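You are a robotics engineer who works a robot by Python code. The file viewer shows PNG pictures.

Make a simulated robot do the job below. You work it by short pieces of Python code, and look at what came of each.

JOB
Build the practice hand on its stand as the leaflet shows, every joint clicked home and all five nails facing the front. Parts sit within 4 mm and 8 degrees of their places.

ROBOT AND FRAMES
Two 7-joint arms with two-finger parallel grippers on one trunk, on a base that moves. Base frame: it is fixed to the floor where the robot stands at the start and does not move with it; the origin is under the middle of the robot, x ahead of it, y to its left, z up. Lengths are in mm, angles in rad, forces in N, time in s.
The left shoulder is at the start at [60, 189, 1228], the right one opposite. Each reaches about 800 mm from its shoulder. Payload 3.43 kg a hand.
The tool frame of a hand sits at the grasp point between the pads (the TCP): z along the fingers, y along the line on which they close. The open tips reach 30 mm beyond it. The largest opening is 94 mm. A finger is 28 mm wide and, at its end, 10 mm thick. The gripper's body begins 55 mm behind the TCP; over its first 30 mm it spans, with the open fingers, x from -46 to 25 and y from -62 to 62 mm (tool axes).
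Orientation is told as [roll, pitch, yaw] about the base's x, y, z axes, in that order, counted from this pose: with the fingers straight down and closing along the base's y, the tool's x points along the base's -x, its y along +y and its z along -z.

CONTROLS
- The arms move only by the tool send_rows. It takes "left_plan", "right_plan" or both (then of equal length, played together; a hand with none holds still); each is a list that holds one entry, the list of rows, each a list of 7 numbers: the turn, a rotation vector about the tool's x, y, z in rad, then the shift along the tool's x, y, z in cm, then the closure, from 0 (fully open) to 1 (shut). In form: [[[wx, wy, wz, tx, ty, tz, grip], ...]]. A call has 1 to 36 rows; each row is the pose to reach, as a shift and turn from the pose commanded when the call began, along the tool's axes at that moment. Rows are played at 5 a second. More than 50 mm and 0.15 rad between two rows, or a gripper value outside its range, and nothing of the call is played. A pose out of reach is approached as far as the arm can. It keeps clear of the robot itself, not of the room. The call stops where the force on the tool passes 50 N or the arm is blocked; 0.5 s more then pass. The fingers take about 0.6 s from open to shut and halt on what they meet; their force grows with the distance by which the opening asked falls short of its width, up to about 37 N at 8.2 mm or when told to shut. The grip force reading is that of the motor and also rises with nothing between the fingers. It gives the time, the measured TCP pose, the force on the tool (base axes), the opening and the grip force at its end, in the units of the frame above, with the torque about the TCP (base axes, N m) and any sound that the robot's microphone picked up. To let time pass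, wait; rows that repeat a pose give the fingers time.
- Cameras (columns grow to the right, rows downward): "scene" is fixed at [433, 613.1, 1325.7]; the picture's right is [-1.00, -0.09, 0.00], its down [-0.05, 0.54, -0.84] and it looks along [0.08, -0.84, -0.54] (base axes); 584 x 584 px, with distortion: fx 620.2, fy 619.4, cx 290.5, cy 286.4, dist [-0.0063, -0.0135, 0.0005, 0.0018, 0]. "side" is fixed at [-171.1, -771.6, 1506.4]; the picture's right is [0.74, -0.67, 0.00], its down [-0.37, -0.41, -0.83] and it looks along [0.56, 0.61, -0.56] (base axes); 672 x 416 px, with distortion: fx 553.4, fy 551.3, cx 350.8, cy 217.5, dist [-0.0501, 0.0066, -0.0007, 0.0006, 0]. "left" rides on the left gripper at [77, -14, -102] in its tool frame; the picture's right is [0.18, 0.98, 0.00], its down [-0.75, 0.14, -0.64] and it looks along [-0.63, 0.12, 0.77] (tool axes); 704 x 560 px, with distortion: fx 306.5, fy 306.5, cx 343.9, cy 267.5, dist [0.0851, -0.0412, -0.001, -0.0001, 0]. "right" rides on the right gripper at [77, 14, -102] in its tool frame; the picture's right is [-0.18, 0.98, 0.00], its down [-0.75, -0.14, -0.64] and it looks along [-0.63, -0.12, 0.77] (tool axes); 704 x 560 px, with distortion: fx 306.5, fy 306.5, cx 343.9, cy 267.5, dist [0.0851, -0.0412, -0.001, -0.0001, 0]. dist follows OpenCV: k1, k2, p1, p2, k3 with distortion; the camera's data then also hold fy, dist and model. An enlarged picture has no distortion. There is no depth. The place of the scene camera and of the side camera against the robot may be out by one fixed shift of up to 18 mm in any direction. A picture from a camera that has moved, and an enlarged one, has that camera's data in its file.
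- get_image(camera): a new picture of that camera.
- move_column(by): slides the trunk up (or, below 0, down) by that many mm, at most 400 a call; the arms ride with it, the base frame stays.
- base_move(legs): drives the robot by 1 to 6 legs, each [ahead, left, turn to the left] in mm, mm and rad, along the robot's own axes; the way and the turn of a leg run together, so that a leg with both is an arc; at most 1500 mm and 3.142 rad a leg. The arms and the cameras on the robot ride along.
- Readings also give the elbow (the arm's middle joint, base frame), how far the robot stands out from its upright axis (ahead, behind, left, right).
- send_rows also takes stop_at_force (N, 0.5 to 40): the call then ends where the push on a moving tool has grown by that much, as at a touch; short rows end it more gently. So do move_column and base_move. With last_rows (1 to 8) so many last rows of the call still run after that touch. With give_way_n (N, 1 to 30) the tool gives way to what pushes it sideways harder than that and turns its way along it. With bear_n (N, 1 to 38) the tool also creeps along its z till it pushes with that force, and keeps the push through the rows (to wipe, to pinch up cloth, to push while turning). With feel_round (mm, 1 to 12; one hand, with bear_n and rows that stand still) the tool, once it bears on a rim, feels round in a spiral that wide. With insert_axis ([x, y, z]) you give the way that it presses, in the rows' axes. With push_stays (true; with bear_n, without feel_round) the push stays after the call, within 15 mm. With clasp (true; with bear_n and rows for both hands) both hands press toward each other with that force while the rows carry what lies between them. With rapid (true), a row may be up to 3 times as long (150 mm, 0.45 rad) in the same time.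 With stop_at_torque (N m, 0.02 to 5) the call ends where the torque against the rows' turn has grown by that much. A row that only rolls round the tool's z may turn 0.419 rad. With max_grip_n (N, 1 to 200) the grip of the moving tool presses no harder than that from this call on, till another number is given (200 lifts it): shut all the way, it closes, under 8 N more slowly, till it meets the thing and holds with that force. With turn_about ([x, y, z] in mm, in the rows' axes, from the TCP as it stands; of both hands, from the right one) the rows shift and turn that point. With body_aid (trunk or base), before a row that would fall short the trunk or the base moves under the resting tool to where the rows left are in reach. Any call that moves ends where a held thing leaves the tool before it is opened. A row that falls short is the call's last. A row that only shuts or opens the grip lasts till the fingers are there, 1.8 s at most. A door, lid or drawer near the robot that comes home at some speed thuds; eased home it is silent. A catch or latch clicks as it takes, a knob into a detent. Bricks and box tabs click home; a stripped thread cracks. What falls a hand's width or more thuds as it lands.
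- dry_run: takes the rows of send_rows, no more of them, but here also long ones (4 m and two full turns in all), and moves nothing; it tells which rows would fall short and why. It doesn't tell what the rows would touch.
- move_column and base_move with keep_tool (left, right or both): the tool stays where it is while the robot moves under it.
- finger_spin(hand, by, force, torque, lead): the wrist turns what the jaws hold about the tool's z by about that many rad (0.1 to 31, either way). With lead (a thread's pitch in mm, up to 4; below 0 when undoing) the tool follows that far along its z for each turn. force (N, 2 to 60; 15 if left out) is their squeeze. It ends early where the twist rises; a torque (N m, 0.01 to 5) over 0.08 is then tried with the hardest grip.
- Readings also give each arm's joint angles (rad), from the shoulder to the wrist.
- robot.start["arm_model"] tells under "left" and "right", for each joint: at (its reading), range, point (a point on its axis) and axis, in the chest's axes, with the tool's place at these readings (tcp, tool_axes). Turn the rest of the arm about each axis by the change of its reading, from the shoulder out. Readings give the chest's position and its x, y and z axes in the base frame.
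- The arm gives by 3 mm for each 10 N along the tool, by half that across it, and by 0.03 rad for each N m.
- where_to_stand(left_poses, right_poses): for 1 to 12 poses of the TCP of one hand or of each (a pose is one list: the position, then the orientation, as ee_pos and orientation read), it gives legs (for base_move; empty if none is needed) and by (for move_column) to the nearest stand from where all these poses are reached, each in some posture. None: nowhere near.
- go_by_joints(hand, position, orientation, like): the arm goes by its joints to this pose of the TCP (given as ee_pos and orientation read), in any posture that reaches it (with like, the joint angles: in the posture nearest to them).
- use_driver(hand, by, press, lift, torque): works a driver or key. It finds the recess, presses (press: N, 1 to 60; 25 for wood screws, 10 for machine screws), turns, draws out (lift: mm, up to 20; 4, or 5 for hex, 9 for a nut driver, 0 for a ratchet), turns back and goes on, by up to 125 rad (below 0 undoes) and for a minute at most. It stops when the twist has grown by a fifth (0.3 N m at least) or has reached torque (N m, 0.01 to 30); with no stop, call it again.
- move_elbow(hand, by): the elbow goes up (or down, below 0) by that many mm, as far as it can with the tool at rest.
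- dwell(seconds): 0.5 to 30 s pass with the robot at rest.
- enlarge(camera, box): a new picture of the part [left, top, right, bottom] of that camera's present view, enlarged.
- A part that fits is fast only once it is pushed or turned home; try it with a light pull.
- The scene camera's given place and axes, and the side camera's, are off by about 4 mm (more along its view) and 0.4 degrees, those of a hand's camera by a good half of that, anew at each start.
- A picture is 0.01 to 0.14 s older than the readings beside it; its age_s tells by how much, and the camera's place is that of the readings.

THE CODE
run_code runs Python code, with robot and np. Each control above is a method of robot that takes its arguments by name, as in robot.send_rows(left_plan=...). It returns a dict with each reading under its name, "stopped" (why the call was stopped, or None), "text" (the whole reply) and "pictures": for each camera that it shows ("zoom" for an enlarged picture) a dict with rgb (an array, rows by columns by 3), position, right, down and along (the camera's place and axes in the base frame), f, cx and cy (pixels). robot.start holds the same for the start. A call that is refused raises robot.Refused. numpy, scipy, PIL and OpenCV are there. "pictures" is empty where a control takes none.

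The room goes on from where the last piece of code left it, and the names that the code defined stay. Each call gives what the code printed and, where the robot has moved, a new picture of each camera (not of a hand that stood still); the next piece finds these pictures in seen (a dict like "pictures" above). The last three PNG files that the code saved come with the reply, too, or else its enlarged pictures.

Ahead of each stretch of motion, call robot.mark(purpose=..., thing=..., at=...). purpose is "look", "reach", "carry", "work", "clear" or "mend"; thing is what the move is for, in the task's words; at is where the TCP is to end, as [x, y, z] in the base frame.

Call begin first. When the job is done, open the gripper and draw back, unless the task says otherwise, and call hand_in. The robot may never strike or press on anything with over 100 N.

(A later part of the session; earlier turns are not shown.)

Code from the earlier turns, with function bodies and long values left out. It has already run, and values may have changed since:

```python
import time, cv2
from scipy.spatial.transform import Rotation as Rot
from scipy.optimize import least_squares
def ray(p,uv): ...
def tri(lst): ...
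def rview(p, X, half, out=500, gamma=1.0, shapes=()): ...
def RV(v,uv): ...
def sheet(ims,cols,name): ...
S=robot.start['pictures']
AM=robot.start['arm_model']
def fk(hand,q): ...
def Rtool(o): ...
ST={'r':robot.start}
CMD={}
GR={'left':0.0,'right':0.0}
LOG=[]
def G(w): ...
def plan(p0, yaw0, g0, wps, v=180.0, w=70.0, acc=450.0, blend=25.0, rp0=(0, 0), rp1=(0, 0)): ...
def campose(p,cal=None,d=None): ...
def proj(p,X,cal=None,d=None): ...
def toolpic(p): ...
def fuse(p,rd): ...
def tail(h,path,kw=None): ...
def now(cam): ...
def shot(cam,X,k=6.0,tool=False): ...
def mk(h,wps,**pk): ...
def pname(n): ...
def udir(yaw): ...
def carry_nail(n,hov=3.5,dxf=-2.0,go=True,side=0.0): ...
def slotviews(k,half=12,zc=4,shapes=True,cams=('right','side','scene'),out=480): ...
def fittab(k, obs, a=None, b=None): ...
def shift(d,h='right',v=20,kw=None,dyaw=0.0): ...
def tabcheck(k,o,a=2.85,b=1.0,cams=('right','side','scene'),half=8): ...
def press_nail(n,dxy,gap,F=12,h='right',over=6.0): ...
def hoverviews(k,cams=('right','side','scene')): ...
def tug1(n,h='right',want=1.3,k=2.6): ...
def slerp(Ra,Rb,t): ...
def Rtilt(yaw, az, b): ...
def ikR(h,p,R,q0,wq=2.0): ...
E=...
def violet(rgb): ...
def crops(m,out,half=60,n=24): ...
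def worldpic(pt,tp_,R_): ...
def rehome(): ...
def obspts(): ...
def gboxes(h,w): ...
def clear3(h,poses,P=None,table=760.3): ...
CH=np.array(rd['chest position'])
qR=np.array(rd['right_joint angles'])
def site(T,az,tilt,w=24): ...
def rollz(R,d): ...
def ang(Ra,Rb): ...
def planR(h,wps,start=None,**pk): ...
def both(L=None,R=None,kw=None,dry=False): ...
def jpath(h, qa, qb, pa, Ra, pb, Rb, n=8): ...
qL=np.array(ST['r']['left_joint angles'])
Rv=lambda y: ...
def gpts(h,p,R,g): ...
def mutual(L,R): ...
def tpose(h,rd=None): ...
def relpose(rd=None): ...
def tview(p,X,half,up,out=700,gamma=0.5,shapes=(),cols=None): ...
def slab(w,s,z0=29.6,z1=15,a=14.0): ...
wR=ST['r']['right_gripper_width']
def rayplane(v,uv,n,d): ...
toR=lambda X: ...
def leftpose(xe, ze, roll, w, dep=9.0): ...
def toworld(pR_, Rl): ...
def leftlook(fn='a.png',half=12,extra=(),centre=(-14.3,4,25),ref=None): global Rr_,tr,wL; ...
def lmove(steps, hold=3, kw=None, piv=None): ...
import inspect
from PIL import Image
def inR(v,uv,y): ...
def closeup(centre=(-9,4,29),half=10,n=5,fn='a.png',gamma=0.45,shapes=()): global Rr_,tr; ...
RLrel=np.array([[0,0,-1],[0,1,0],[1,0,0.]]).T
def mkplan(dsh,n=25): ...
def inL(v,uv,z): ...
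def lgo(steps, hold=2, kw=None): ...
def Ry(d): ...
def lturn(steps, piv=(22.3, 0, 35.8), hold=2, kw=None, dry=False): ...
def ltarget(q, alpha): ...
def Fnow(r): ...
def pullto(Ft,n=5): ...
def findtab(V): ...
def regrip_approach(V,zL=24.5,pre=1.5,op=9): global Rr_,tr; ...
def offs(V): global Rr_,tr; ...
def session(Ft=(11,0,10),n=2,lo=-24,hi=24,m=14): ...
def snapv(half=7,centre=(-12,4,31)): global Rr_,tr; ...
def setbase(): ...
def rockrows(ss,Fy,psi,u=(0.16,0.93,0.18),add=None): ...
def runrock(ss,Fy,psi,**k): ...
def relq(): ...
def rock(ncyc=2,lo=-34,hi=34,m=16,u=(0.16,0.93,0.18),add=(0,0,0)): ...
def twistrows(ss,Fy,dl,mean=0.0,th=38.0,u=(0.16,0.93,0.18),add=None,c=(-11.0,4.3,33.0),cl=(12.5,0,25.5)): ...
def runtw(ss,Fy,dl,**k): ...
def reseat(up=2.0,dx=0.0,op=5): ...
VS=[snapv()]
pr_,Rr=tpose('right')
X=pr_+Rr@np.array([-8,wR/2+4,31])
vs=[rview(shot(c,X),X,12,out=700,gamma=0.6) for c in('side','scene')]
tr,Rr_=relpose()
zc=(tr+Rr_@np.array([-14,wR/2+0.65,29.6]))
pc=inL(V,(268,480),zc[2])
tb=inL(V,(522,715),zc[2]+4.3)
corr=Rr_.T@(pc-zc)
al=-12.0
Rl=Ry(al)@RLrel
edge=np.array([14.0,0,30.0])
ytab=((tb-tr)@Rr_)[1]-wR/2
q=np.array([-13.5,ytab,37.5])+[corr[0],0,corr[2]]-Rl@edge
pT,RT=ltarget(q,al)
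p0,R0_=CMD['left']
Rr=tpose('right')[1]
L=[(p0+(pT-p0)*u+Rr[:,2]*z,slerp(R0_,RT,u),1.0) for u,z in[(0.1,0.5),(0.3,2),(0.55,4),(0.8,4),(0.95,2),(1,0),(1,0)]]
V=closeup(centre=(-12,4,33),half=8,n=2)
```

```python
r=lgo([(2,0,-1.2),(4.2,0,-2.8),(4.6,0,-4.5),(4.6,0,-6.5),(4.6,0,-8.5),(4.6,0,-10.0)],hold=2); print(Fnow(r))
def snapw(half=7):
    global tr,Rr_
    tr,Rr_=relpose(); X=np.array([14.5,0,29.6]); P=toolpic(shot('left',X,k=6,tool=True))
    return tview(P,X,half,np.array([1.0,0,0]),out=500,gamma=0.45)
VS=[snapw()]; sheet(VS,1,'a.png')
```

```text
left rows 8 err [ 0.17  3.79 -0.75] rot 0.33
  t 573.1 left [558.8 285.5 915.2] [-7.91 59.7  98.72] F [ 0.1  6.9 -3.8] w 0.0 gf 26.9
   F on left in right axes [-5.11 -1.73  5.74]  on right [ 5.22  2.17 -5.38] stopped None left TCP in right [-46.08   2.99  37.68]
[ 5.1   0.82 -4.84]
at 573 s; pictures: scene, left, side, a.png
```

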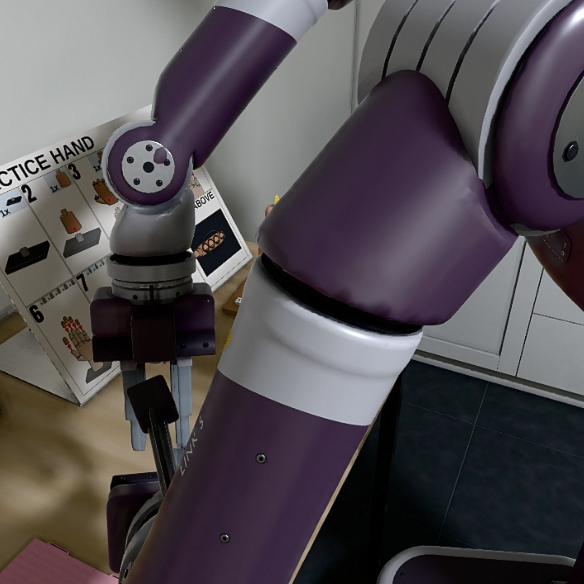

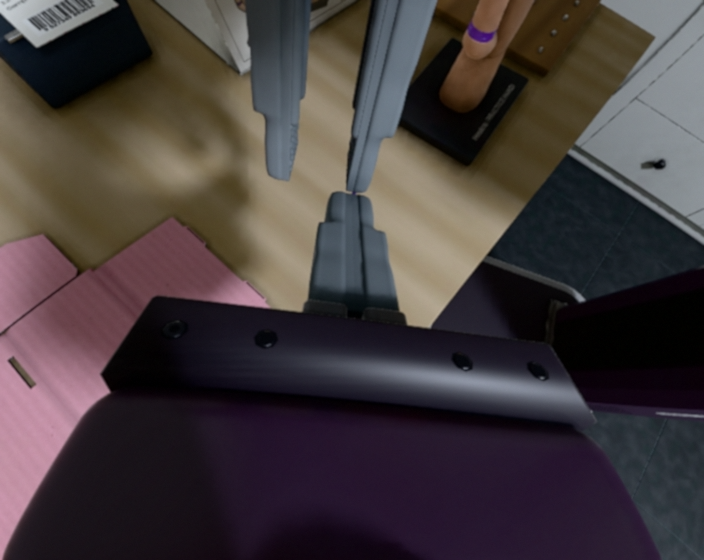

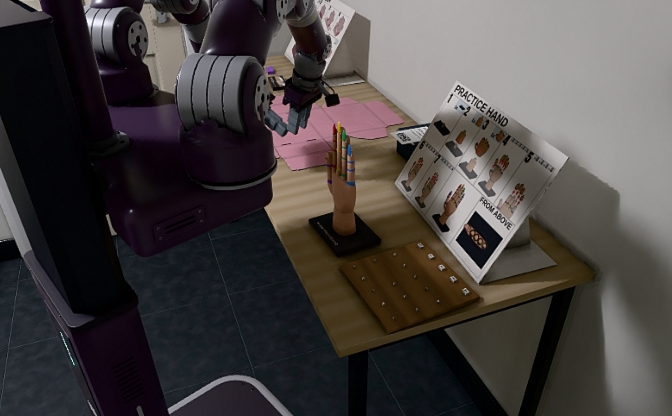

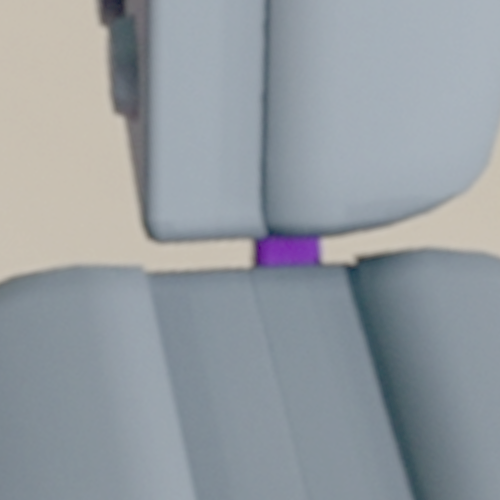

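```python
VS=[snapw()]
for Ft,n in[((16,0,2),4),((25,0,6),3),((32,0,10),3),((38,0,13),3),((42,0,16),3)]:
    r,e=pullto(Ft,n=n); VS.append(snapw())
    if r['stopped']: CMD['right']=tpose('right'); GR['left']=1.0
    if r['stopped'] or (e>3.5 and Fnow(r)[0]<Ft[0]-2): break
sheet(VS,3,'a.png')
```

```text
left rows 6 err [ 0.27  1.31 -1.04] rot 0.09
  t 574.4 left [559.7 275.1 905.1] [-7.85 60.1  98.78] F [ 0.2  0.5 -0.4] w 0.0 gf 26.7
  | heard: thud
   F on left in right axes [-0.28 -0.3   0.53]  on right [-0.67  0.96 -0.49] stopped None left TCP in right [-31.75   5.48  41.08]
   wanted (16, 0, 2) got [4.61 0.45 0.14] moved [10.43  2.02  6.84]
at 575 s; pictures: scene, left, side, a.png
```

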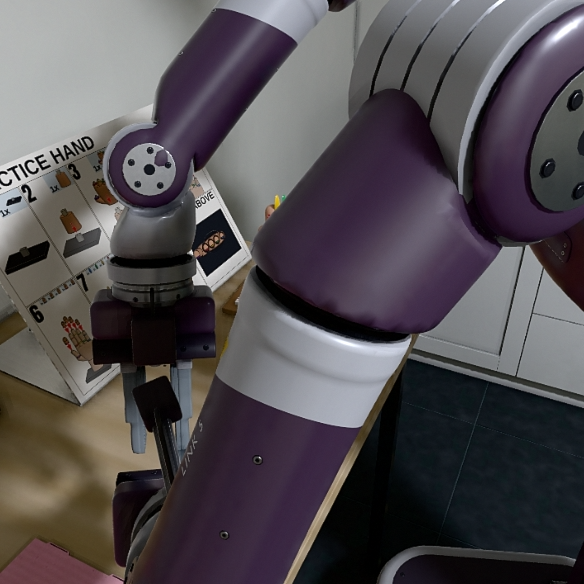

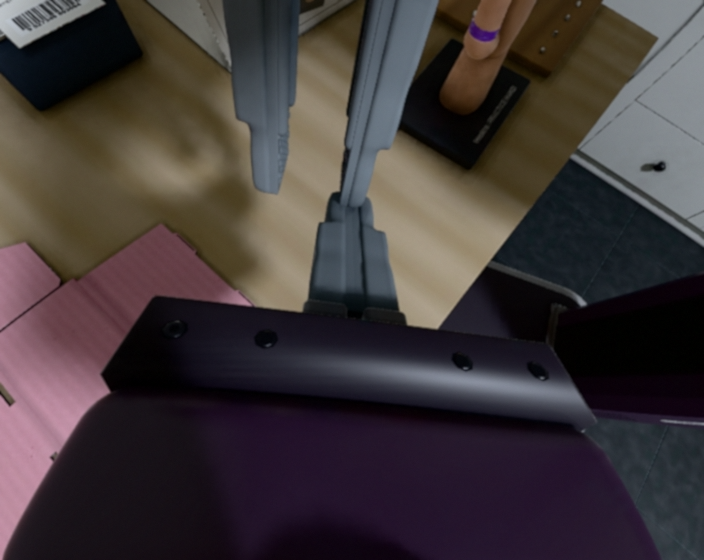

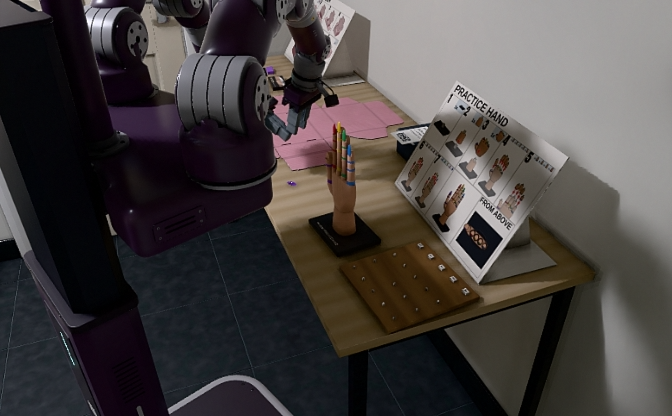

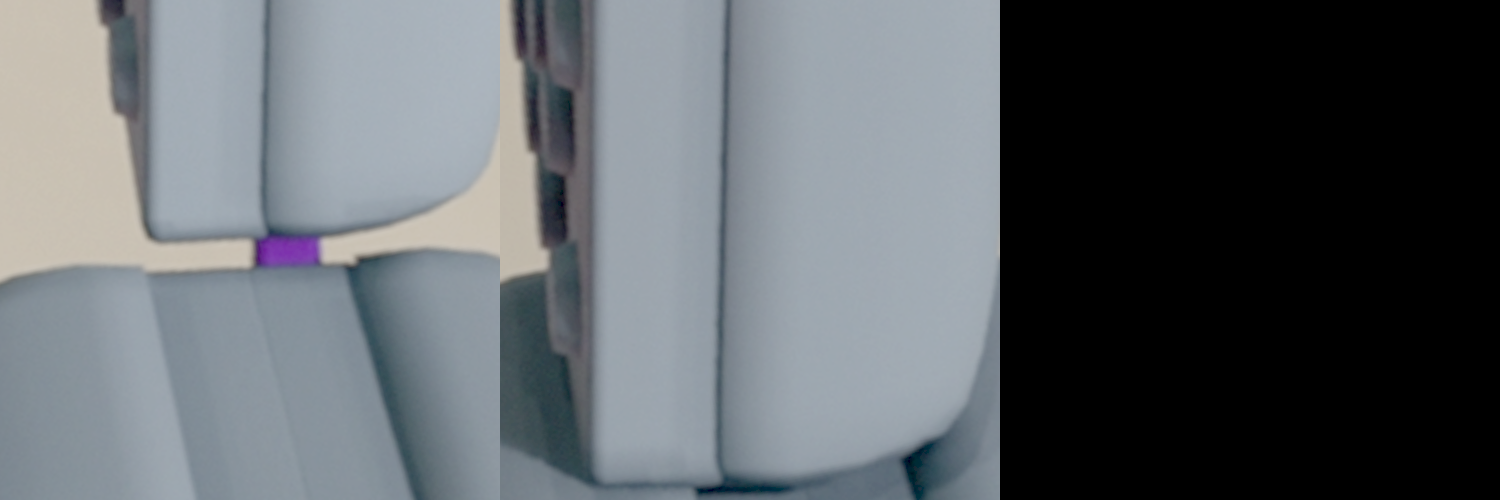

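```python
C,dr=ray(S['side'],(292,183)); Xn=C+dr*(761.5-C[2])/dr[2]; print(Xn)
vs=[rview(shot('side',Xn),Xn,28,out=700,gamma=0.7)]
for c in('scene','left','right'):
    try:
        ref=S[c] if c=='scene' else now(c); print(c,proj(ref,Xn[None]))
    except Exception as e: print(c,e)
sheet(vs,1,'a.png')
pr=robot.get_image(camera='right')['pictures']['right']; Image.fromarray(pr['rgb']).save('b.png')
```

```text
[563.37 243.84 761.5 ]
scene [[201.95 547.63]]
left [[338.5  284.87]]
right [[379.01  59.12]]
at 575 s; pictures: a.png, b.png
```

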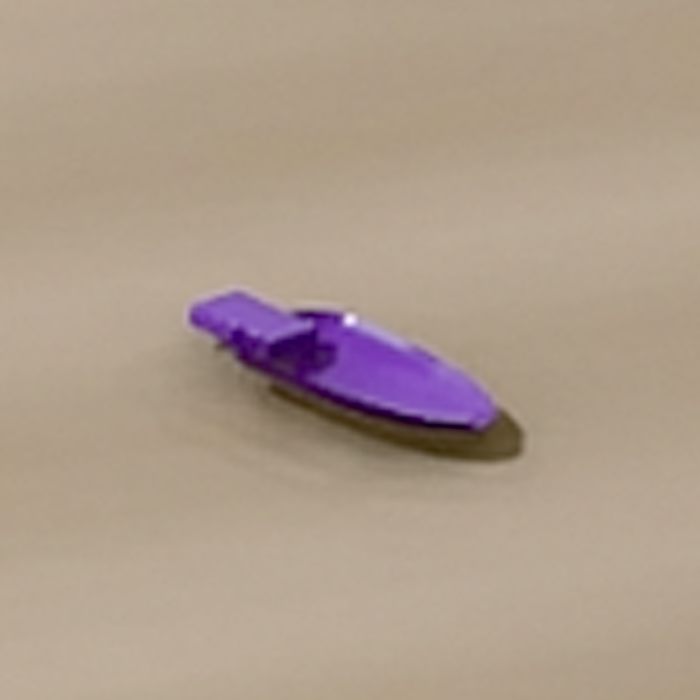

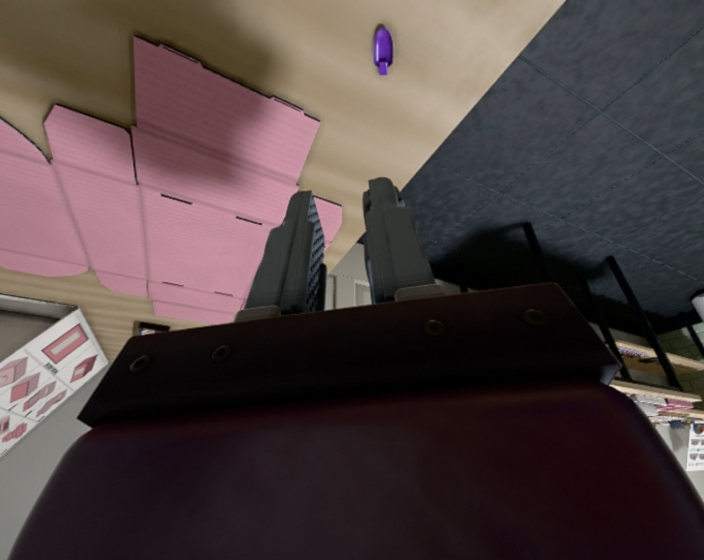

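```python
def avgshot(c,X,n=3):
    Ps=[shot(c,X) for i in range(n)]; P=Ps[0]; P['rgb']=np.mean([q['rgb'].astype(float) for q in Ps],0).astype(np.uint8); return P
def ticks(V,step=50):
    im=V['im'].copy()
    for i in range(0,im.shape[0],step):
        cv2.line(im,(i,0),(i,8),(255,255,0),1); cv2.putText(im,str(i),(i+2,20),0,0.35,(255,255,0)); cv2.line(im,(0,i),(8,i),(255,255,0),1); cv2.putText(im,str(i),(10,i+4),0,0.35,(255,255,0))
    return im
Pr=avgshot('right',Xn); Ps=avgshot('side',Xn)
VR=tview(Pr,Xn,20,np.array([0.26,-0.96,0]),out=700,gamma=0.6); VSd=rview(Ps,Xn,20,out=700,gamma=0.6)
sheet([ticks(VR),ticks(VSd)],2,'a.png')
print(campose(Pr)[0]-Xn, campose(Ps)[0]-Xn)
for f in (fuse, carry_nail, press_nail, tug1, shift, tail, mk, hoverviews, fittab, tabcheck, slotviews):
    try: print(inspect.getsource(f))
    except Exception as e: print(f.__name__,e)
```

```text
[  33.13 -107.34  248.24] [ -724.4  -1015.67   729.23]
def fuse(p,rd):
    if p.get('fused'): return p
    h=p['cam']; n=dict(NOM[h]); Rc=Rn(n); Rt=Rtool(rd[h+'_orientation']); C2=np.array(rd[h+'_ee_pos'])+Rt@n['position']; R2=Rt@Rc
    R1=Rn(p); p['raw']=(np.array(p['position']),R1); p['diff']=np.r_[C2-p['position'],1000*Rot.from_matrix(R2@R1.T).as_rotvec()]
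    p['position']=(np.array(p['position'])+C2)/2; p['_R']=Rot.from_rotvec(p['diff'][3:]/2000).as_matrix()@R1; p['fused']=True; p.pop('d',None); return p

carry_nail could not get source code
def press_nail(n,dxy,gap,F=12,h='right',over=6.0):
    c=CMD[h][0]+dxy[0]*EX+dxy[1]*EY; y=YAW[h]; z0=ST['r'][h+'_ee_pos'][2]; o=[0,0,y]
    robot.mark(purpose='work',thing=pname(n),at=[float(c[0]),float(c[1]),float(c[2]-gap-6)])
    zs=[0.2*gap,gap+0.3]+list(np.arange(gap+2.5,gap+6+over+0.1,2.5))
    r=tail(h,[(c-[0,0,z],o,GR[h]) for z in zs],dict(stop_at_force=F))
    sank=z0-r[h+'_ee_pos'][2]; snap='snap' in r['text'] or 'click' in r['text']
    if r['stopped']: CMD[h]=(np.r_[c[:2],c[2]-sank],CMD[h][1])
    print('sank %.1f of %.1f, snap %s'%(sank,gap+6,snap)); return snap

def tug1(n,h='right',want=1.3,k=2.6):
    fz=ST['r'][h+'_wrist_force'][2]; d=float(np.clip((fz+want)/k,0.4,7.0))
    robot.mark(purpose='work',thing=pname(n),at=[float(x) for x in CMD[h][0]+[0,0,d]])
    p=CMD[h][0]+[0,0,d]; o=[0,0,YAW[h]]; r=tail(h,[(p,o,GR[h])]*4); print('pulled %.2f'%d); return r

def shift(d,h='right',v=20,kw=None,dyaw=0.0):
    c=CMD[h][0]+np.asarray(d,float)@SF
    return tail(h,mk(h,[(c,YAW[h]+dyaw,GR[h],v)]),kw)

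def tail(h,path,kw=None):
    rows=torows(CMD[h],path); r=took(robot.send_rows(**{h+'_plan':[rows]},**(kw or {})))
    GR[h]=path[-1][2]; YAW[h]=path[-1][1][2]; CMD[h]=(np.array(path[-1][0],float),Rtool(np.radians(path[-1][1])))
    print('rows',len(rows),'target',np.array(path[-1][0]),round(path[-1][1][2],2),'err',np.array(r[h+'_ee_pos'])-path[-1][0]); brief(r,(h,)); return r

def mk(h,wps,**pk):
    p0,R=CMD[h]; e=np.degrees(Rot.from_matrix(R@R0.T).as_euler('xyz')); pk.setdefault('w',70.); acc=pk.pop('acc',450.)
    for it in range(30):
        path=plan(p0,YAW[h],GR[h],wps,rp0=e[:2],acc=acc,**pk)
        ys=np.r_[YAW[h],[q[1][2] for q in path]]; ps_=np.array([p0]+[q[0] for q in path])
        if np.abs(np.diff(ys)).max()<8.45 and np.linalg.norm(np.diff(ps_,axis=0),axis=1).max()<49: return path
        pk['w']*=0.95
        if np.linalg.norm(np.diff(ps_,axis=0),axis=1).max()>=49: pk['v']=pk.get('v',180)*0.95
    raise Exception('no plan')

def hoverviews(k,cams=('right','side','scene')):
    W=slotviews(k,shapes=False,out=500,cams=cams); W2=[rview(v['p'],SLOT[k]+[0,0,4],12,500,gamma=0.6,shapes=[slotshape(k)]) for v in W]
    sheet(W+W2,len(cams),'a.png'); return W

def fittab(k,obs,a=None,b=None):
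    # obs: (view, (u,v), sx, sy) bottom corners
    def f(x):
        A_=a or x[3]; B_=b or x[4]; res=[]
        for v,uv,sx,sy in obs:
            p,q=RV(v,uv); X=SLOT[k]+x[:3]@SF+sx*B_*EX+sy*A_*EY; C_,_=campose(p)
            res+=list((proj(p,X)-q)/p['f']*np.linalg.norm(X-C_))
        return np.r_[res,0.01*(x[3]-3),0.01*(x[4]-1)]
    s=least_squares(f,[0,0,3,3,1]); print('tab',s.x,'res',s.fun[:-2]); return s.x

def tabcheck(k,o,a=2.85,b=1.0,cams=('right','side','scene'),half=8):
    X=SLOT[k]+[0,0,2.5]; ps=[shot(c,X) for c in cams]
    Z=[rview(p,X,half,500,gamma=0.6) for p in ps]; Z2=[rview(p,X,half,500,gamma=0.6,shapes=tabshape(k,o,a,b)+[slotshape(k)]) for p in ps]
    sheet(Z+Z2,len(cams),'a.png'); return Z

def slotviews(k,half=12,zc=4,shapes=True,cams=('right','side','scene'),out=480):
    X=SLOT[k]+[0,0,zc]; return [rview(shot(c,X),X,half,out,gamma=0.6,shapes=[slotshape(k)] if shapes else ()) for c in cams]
at 575 s; pictures: a.png
```

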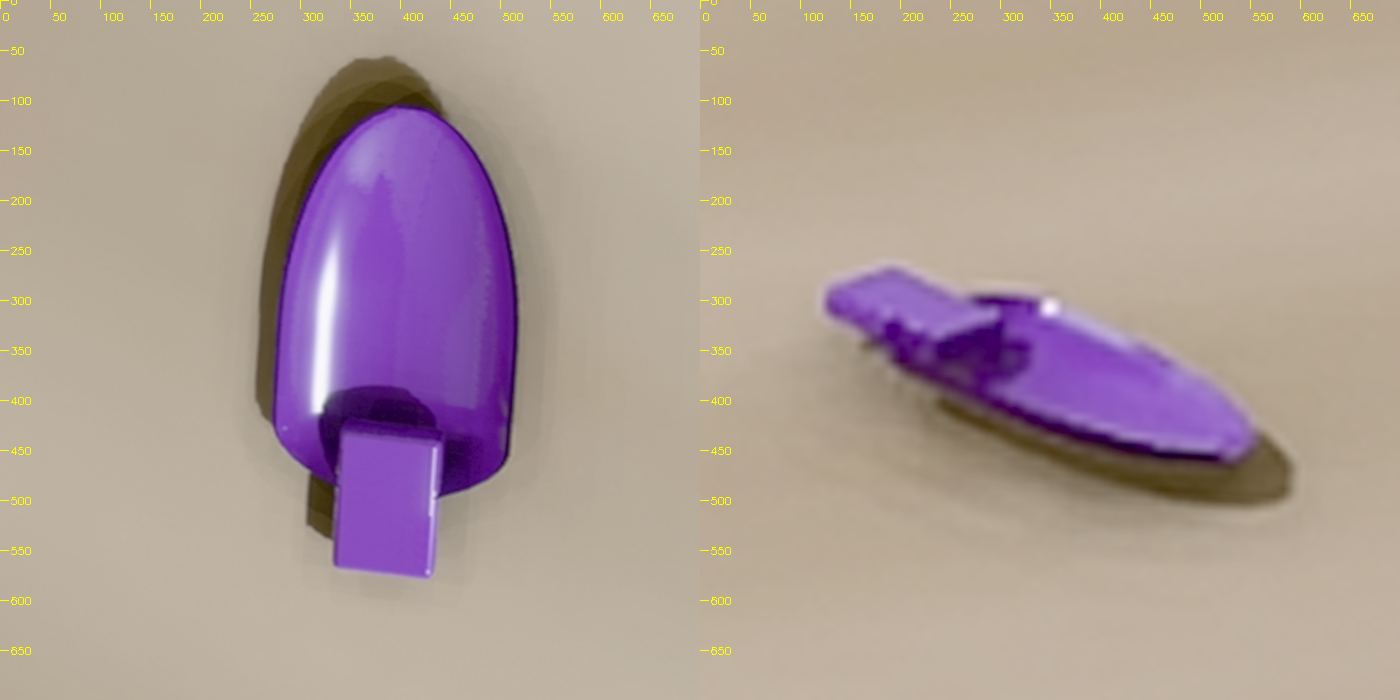

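```python
import inspect
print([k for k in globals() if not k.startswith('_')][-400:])
sheet([ticks(VR),ticks(VSd)],2,'a.png')
for nm,a,b in [('tip',(402,105),(550,443)),('e1',(334,567),(125,290)),('e2',(432,577),(192,268)),('e1x',(334,567),(192,268)),('e2x',(432,577),(125,290)),('i1',(342,422),(237,337)),('i2',(442,431),(300,312)),('i1x',(342,422),(300,312)),('i2x',(442,431),(237,337))]:
    X=tri([RV(VR,a),RV(VSd,b)]); 
    C,d=ray(*RV(VR,a)); e=np.linalg.norm(np.cross(X-C,d))
    print(nm,X,round(e,2))
print(campose(VR['p'])[0])
```

```text
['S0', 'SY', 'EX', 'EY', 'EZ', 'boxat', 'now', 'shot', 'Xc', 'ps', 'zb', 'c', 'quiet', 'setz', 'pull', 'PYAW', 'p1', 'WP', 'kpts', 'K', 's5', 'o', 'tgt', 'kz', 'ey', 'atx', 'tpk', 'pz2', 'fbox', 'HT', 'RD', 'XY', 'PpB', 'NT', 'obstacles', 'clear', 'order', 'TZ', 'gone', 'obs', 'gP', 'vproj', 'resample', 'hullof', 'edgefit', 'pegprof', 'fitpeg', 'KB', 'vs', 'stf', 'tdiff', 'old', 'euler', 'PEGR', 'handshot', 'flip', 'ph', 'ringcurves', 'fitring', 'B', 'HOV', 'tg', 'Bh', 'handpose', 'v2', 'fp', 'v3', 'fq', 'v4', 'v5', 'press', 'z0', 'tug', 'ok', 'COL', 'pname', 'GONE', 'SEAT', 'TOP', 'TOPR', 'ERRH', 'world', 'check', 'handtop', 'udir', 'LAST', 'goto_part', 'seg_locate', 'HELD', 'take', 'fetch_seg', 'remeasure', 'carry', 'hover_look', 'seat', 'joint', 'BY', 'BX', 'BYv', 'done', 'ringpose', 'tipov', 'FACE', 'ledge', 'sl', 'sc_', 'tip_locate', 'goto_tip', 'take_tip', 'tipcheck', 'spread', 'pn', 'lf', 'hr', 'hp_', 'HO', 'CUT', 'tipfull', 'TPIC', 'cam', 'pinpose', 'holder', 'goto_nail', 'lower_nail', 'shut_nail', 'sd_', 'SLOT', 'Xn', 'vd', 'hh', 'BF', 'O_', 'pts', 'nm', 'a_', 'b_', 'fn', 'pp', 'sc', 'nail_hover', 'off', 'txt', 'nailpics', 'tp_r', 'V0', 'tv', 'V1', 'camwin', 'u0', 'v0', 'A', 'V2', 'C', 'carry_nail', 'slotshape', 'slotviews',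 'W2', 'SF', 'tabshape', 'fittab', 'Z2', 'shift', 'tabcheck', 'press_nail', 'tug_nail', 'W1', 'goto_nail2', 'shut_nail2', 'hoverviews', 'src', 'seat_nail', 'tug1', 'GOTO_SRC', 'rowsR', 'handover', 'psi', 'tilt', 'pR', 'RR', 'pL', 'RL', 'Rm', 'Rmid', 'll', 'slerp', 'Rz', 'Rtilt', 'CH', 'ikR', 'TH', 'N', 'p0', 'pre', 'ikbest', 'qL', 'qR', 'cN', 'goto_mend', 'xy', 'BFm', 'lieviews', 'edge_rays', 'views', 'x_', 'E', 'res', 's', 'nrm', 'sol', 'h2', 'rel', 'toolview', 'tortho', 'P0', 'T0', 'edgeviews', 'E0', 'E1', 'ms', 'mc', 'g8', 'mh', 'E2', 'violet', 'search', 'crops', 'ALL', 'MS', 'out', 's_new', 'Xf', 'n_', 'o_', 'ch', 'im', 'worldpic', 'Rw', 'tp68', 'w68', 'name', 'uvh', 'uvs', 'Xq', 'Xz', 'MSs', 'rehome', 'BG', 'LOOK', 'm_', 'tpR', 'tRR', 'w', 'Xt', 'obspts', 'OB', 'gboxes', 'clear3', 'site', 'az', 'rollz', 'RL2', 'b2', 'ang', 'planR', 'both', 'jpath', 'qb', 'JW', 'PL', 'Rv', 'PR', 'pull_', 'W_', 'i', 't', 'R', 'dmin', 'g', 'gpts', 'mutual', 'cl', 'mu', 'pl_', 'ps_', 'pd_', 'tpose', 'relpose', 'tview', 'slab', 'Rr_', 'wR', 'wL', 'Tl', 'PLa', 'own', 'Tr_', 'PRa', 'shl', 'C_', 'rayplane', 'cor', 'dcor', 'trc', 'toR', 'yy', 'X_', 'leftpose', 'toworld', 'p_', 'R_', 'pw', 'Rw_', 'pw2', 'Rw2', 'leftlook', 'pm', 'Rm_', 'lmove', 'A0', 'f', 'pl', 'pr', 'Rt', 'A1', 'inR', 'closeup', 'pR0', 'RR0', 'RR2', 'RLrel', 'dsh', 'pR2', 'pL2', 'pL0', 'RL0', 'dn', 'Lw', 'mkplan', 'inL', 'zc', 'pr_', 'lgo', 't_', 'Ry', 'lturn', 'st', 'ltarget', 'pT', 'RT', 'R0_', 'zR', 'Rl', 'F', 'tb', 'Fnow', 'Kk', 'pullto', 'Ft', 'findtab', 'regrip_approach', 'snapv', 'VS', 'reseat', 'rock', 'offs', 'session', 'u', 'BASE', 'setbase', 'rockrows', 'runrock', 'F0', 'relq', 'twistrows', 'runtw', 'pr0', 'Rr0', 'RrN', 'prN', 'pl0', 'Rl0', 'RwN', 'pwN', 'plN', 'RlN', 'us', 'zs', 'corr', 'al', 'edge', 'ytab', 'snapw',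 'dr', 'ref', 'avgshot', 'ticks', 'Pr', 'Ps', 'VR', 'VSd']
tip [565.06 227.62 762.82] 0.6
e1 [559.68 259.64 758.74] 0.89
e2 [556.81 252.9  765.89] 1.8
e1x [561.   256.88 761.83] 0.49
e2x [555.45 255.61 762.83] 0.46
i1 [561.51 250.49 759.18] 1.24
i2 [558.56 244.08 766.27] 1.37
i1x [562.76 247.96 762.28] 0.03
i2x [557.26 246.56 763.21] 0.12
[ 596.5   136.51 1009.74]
at 575 s; pictures: a.png
```

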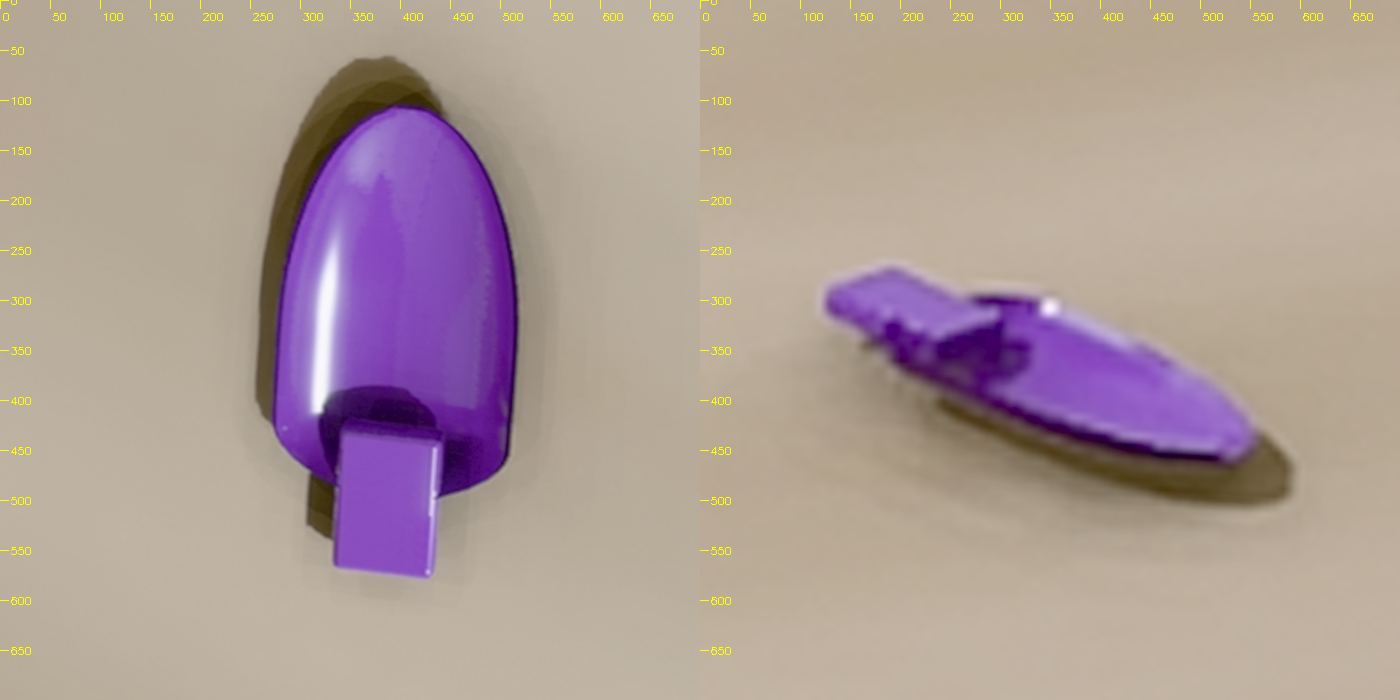

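```python
r=ST['r']; print({k:r[k] for k in r if 'joint' in k or 'elbow' in k or 'chest' in k})
print(AM['left']['range'],AM['right']['range'],CH)
print(CMD['left'][0],tpose('left')[0],ang(CMD['left'][1],tpose('left')[1])); print(CMD['right'][0],tpose('right')[0],ang(CMD['right'][1],tpose('right')[1]))
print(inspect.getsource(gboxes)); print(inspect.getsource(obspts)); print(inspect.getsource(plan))
qL=np.array(r['left_joints']); qR=np.array(r['right_joints'])
azN=-77.5; hN=udir(azN); E=np.array([558.2,256.25,760.3]); pPick=E+(4.7-14)*hN+[0,0,30.6]; RPick=Rtool([0,0,np.radians(azN+180)])
print('pick',pPick)
q,e=ikR('left',pPick+[0,0,20],RPick,qL); print('left pick',q,e)
for az in (-77.5,-90,-100):
  for b in (60,70):
    for site in ([565,255,905],[560,255,860],[560,240,880]):
        RLh=Rtilt(az+180,az,b); site=np.array(site,float)
        ql,el=ikR('left',site,RLh,qL)
        tipw=site+RLh@np.array([38.5,0,28]); zR=-RLh[:,0]; yR=RLh[:,2]; RRh=np.array([np.cross(yR,zR),yR,zR]).T
        pRh=tipw-zR*(30-11.6); qr,er=ikR('right',pRh,RRh,qR)
        print(az,b,site,'L',np.round(ql,2),round(el,1),'R',np.round(pRh),np.round(qr,2),round(er,1))
```

```text
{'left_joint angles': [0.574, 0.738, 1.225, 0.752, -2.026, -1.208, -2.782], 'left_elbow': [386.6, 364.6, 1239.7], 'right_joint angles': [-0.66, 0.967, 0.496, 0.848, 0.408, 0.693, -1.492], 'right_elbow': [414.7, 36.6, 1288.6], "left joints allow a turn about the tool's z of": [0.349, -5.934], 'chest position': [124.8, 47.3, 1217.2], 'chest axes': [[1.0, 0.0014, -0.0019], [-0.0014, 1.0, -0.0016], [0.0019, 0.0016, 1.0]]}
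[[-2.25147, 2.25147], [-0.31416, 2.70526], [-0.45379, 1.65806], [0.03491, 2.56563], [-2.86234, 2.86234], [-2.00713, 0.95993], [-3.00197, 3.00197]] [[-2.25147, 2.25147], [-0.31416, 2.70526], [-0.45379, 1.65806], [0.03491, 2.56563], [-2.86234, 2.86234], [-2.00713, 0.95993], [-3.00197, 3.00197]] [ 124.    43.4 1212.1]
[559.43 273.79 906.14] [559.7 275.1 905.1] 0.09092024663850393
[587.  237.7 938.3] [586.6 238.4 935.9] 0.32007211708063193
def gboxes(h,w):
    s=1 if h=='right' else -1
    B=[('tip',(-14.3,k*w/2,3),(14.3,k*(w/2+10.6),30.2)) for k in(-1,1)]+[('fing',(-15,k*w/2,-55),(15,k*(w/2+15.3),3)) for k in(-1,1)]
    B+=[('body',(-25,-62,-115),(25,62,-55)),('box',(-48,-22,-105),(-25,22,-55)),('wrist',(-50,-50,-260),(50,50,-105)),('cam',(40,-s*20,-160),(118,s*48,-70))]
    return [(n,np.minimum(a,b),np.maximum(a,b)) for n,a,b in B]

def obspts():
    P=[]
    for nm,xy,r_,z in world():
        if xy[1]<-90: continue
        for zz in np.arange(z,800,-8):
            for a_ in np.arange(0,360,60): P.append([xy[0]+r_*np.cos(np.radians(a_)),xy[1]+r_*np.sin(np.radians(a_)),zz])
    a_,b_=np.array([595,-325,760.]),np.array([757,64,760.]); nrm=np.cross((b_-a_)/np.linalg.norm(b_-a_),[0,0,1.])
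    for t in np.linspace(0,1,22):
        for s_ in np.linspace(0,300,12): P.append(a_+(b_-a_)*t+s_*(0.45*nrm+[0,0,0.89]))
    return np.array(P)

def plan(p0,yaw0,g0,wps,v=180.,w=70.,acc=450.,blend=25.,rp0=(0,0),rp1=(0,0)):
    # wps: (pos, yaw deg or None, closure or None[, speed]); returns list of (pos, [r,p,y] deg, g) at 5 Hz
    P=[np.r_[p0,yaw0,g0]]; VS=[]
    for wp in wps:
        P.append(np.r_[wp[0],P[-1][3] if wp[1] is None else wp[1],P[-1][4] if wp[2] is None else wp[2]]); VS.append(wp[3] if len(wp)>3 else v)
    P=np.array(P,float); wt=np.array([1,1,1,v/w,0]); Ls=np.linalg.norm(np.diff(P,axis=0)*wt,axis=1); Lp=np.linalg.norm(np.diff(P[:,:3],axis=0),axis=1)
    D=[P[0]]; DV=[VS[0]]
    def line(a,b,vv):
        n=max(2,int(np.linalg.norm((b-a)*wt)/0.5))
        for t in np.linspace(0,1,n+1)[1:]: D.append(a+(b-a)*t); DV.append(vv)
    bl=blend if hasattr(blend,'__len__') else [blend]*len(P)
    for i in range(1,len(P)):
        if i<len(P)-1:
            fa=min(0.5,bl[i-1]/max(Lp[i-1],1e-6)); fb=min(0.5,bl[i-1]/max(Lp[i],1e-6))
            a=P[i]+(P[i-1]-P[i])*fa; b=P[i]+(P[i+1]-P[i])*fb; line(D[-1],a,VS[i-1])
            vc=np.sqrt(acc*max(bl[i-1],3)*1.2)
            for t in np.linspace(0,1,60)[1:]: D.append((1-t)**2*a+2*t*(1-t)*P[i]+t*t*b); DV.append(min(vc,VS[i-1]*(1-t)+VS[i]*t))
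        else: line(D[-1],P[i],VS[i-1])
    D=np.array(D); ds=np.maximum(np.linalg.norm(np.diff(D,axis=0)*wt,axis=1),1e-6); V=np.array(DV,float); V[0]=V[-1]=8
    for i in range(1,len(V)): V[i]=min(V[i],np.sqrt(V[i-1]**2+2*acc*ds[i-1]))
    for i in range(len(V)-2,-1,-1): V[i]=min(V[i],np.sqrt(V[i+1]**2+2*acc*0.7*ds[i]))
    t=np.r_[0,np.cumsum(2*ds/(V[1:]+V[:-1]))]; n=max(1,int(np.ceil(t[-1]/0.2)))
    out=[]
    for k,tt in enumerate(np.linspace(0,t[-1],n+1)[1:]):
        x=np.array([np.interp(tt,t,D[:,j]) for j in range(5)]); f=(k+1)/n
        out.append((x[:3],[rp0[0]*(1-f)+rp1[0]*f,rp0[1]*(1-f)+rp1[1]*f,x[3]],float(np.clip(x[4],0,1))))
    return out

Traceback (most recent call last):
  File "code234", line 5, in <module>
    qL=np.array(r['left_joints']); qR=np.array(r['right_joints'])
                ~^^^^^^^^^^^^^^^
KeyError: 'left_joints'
at 575 s; pictures: none, as the robot has not moved
```

```python
qL=np.array(r['left_joint angles']); qR=np.array(r['right_joint angles']); CH=np.array(r['chest position'])
print(fk('left',qL)[0]+CH-tpose('left')[0], fk('right',qR)[0]+CH-tpose('right')[0])
azN=-77.5; hN=udir(azN); E=np.array([558.2,256.25,760.3]); pPick=E+(4.7-14)*hN+[0,0,30.6]; RPick=Rtool([0,0,np.radians(azN+180)])
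print('pick',pPick)
q,e=ikR('left',pPick+[0,0,20],RPick,qL); print('left pick',q,e)
for az in (-77.5,-90,-100):
  for b in (60,70):
    for site in ([565,255,905],[560,255,860],[560,240,880]):
        RLh=Rtilt(az+180,az,b); site=np.array(site,float)
        ql,el=ikR('left',site,RLh,qL)
        tipw=site+RLh@np.array([38.5,0,28]); zR=-RLh[:,0]; yR=RLh[:,2]; RRh=np.array([np.cross(yR,zR),yR,zR]).T
        pRh=tipw-zR*(30-11.6); qr,er=ikR('right',pRh,RRh,qR)
        print(az,b,site,'L',np.round(ql,2),round(el,1),'R',np.round(pRh),np.round(qr,2),round(er,1))
```

```text
[0.59 0.13 4.59] [ 0.18 -0.65  3.05]
pick [556.19 265.33 790.9 ]
left pick [ 0.09  1.37 -0.21  1.91 -2.86 -0.07 -1.72] 4.731320741039226
-77.5 60 [565. 255. 905.] L [ 0.51  0.79  1.18  0.74 -2.06 -1.22 -2.69] 0.0 R [576. 204. 940.] [-0.57  0.76  1.28  0.03  0.52  0.96 -3.  ] 21.2
-77.5 60 [560. 255. 860.] L [ 0.52  0.97  1.13  0.65 -2.05 -1.2  -2.73] 0.0 R [571. 204. 895.] [-0.59  0.9   1.22  0.03  0.51  0.9  -3.  ] 26.5
-77.5 60 [560. 240. 880.] L [ 0.48  0.86  1.19  0.71 -2.02 -1.19 -2.73] 0.0 R [571. 189. 915.] [-0.56  0.78  1.32  0.03  0.5   0.92 -3.  ] 28.1
-77.5 70 [565. 255. 905.] L [ 0.55  0.94  1.11  0.66 -2.01 -1.38 -2.73] 0.0 R [575. 210. 949.] [-0.61  0.73  1.1   0.32  0.42  0.89 -3.  ] 0.0
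-77.5 70 [560. 255. 860.] L [ 0.55  1.14  1.03  0.57 -2.01 -1.37 -2.76] 0.0 R [570. 210. 904.] [-0.61  0.87  1.16  0.14  0.42  0.88 -3.  ] 0.0
-77.5 70 [560. 240. 880.] L [ 0.52  1.02  1.11  0.63 -1.98 -1.36 -2.76] 0.0 R [570. 195. 924.] [-0.59  0.76  1.3   0.06  0.41  0.94 -3.  ] 0.0
-90 60 [565. 255. 905.] L [ 0.47  0.92  1.04  0.64 -2.23 -1.34 -2.65] 0.0 R [565. 202. 940.] [-0.56  0.58  1.5   0.09  0.65  0.78 -3.  ] 0.0
-90 60 [560. 255. 860.] L [ 0.48  1.1   0.97  0.57 -2.23 -1.32 -2.69] 0.0 R [560. 202. 895.] [-0.58  0.74  1.46  0.03  0.65  0.73 -3.  ] 5.5
-90 60 [560. 240. 880.] L [ 0.45  0.98  1.04  0.62 -2.2  -1.3  -2.68] 0.0 R [560. 187. 915.] [-0.55  0.62  1.55  0.03  0.63  0.76 -3.  ] 6.0
-90 70 [565. 255. 905.] L [ 0.51  1.09  0.94  0.57 -2.17 -1.51 -2.67] 0.0 R [565. 209. 949.] [-0.63  0.69  0.85  0.84  0.5   0.62 -2.9 ] 0.0
-90 70 [560. 255. 860.] L [ 0.51  1.29  0.85  0.5  -2.18 -1.5  -2.7 ] 0.0 R [560. 209. 904.] [-0.64  0.78  0.92  0.73  0.53  0.57 -2.93] 0.0
-90 70 [560. 240. 880.] L [ 0.48  1.16  0.94  0.55 -2.15 -1.48 -2.7 ] 0.0 R [560. 194. 924.] [-0.61  0.68  0.95  0.79  0.54  0.58 -2.96] 0.0
-100 60 [565. 255. 905.] L [ 0.44  1.03  0.92  0.57 -2.35 -1.45 -2.64] 0.0 R [556. 203. 940.] [-0.6   0.46  1.37  0.53  0.78  0.53 -3.  ] 0.0
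-100 60 [560. 255. 860.] L [ 0.44  1.21  0.84  0.51 -2.35 -1.43 -2.67] 0.0 R [551. 203. 895.] [-0.61  0.6   1.48  0.29  0.79  0.53 -3.  ] 0.0
-100 60 [560. 240. 880.] L [ 0.41  1.09  0.92  0.56 -2.32 -1.41 -2.67] 0.0 R [551. 188. 915.] [-0.58  0.48  1.55  0.31  0.77  0.56 -3.  ] 0.0
-100 70 [565. 255. 905.] L [ 0.46  1.21  0.8   0.5  -2.29 -1.62 -2.65] 0.0 R [557. 210. 949.] [-0.66  0.62  0.9   0.89  0.49  0.52 -2.71] 0.0
-100 70 [560. 255. 860.] L [ 0.47  1.42  0.68  0.44 -2.29 -1.61 -2.67] 0.0 R [552. 210. 904.] [-0.67  0.71  0.98  0.76  0.52  0.47 -2.74] 0.0
-100 70 [560. 240. 880.] L [ 0.44  1.28  0.79  0.49 -2.27 -1.58 -2.67] 0.0 R [552. 195. 924.] [-0.64  0.61  1.01  0.83  0.53  0.48 -2.77] 0.0
at 575 s; pictures: none, as the robot has not moved
```

```python
for k_ in AM['left']: print(k_,AM['left'][k_])
lo,hi=np.array(AM['left']['range']).T
def ikq3(h,p,R,q0,q3):
    def f(q):
        x,Rq,_=fk(h,q); return np.r_[x+CH-p,200*Rot.from_matrix(Rq@R.T).as_rotvec(),50*(q[2]-q3)]
    s=least_squares(f,q0); return s.x,np.linalg.norm(s.fun[:6])
for seed in ([0.3,1,0.5,1.2,0,0.3,1.4],[0.3,1,0.5,1.2,-2.6,-0.8,-2]):
    for q3 in (-0.4,0,0.4,0.8,1.2,1.6):
        q,e=ikq3('left',pPick+[0,0,10],RPick,np.array(seed,float),q3); print(np.round(q,2),round(e,1),'ok' if (q>lo).all() and (q<hi).all() else '')
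print([ (round(l['time']),np.round(l['left_joint angles'],2).tolist()) for l in LOG[::12] if 'left_joint angles' in l])
```

```text
at [-0.3276, 0.3728, 0.3721, 1.82771, -0.00017, 0.5688, 0.32777]
range [[-2.25147, 2.25147], [-0.31416, 2.70526], [-0.45379, 1.65806], [0.03491, 2.56563], [-2.86234, 2.86234], [-2.00713, 0.95993], [-3.00197, 3.00197]]
point [[58.6, 189.5, -99.6], [58.5, 189.5, 0.4], [113.1, 171.0, 148.3], [239.0, 128.2, 241.7], [310.9, 103.8, 187.5], [404.9, 71.8, 32.7], [405.0, 71.8, -37.3]]
axis [[-0.0012, 0.0006, 1.0], [0.3217, 0.9468, -0.0001], [0.3217, 0.9468, -0.0001], [0.3217, 0.9468, -0.0001], [-0.5111, 0.1738, 0.8417], [0.3219, 0.9468, 0.0], [-0.0015, 0.0005, 1.0]]
slides [False, False, False, False, False, False, False]
tcp [405.2, 71.7, -172.3]
tool_axes [[-1.0, 0.0, -0.0015], [0.0, 1.0, -0.0005], [0.0015, -0.0005, -1.0]]
[ 0.08  1.49 -0.4   1.96 -0.01  0.09  1.72] 0.0 ok
[ 0.08  1.29 -0.    1.76 -0.01  0.09  1.72] 0.0 ok
[ 0.08  1.09  0.4   1.51 -0.    0.14  1.72] 0.0 ok
[ 0.08  0.9   0.8   1.21 -0.    0.23  1.71] 0.0 ok
[ 0.08  0.74  1.2   0.83 -0.    0.37  1.71] 0.0 ok
[ 0.08  0.67  1.6   0.3  -0.    0.57  1.71] 0.0 ok
[ 0.08  1.49 -0.4   1.96 -3.15 -0.09 -1.42] 0.0 
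[ 0.08  1.29  0.    1.76 -3.15 -0.09 -1.42] 0.0 
[ 0.08  1.09  0.4   1.51 -3.15 -0.14 -1.42] 0.0 
[ 0.08  0.9   0.8   1.21 -3.14 -0.23 -1.43] 0.0 
[ 0.08  0.74  1.2   0.83 -3.14 -0.37 -1.43] 0.0 
[ 0.08  0.67  1.6   0.3  -3.14 -0.57 -1.43] 0.0 
[(2, [-0.33, 0.38, 0.37, 1.83, 0.0, 0.57, 0.33]), (33, [0.74, 0.11, 0.52, 2.28, 0.0, 0.23, 0.04]), (59, [0.74, 0.17, 0.42, 2.34, 0.0, 0.22, 0.04]), (83, [0.74, 0.17, 0.4, 2.35, 0.0, 0.23, 0.04]), (107, [0.74, 0.17, 0.4, 2.35, 0.0, 0.23, 0.04]), (128, [0.74, 0.17, 0.37, 2.37, 0.0, 0.24, 0.04]), (154, [0.74, 0.21, 0.3, 2.4, 0.0, 0.22, 0.04]), (184, [0.74, 0.23, 0.28, 2.42, 0.0, 0.22, 0.04]), (212, [0.74, 0.21, 0.31, 2.4, 0.0, 0.22, 0.04]), (232, [0.74, 0.21, 0.31, 2.4, 0.0, 0.22, 0.04]), (251, [0.74, 0.21, 0.31, 2.4, 0.0, 0.22, 0.04]), (270, [0.74, 0.21, 0.31, 2.4, 0.0, 0.22, 0.04]), (293, [0.74, 0.21, 0.31, 2.4, 0.0, 0.22, 0.04]), (308, [0.74, 0.21, 0.31, 2.4, 0.0, 0.22, 0.04]), (337, [0.51, 0.98, 0.92, 0.92, -1.9, -1.32, -0.99]), (363, [0.62, 0.98, 1.19, 0.54, -2.03, -1.42, -2.74]), (383, [0.62, 0.94, 1.18, 0.56, -2.03, -1.44, -2.71]), (404, [0.63, 0.97, 1.15, 0.57, -2.04, -1.44, -2.73]), (426, [0.61, 1.0, 1.13, 0.58, -2.02, -1.44, -2.74]), (464, [0.61, 1.03, 1.09, 0.6, -2.02, -1.45, -2.76]), (489, [0.62, 0.98, 1.15, 0.63, -2.0, -1.42, -2.79]), (508, [0.62, 0.99, 1.12, 0.57, -2.04, -1.46, -2.72]), (567, [0.62, 1.01, 1.1, 0.61, -1.99, -1.43, -2.81])]
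at 575 s; pictures: none, as the robot has not moved
```

```python
CMD['right']=(np.array([586.8,238.,937.]),tpose('right')[1])
def hando(site,az,b,depth=11.6,tip=(38.5,0,28)):
    RLh=Rtilt(az+180,az,b); site=np.array(site,float); tipw=site+RLh@np.array(tip); zR=-RLh[:,0]; yR=RLh[:,2]; RRh=np.array([np.cross(yR,zR),yR,zR]).T
    return site,RLh,tipw-zR*(30-depth),RRh
for b in (0,1.5,2.5,4):
    Rp=Rtilt(azN+180,azN,b)
    L=planR('left',[(np.array([558,272,870.]),Rtilt(azN+180,azN,20),G(14)),(pPick+[0,0,25],Rp,G(14)),(pPick,Rp,G(14))])
    print(b,len(L),both(L,None,dry=True)[:900]); print()
```

```text
0 14 left hand would fall short: row 11, 12, 13, 14 (row 11: the arm would meet the other arm; short by 13.0 mm and 0.07 rad; the last pose is in reach with the trunk moved by -300.0 mm; with body_aid the robot looks for a place from which the rows are in reach)

1.5 14 left hand would fall short: row 11, 12, 13, 14 (row 11: the arm would meet the other arm; short by 10.0 mm and 0.052 rad; the last pose is in reach with the trunk moved by -300.0 mm; with body_aid the robot looks for a place from which the rows are in reach)

2.5 13 left hand would fall short: row 10, 11, 12, 13 (row 10: the arm would meet the other arm; short by 4.0 mm and 0.017 rad; the last pose is in reach with the trunk moved by -300.0 mm; with body_aid the robot looks for a place from which the rows are in reach)

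4 13 left hand would fall short: row 11, 12, 13 (row 11: the arm would meet the other arm; short by 18.0 mm and 0.07 rad; the last pose is in reach with the trunk moved by -300.0 mm; with body_aid the robot looks for a place from which the rows are in reach)
at 575 s; pictures: scene, side
```

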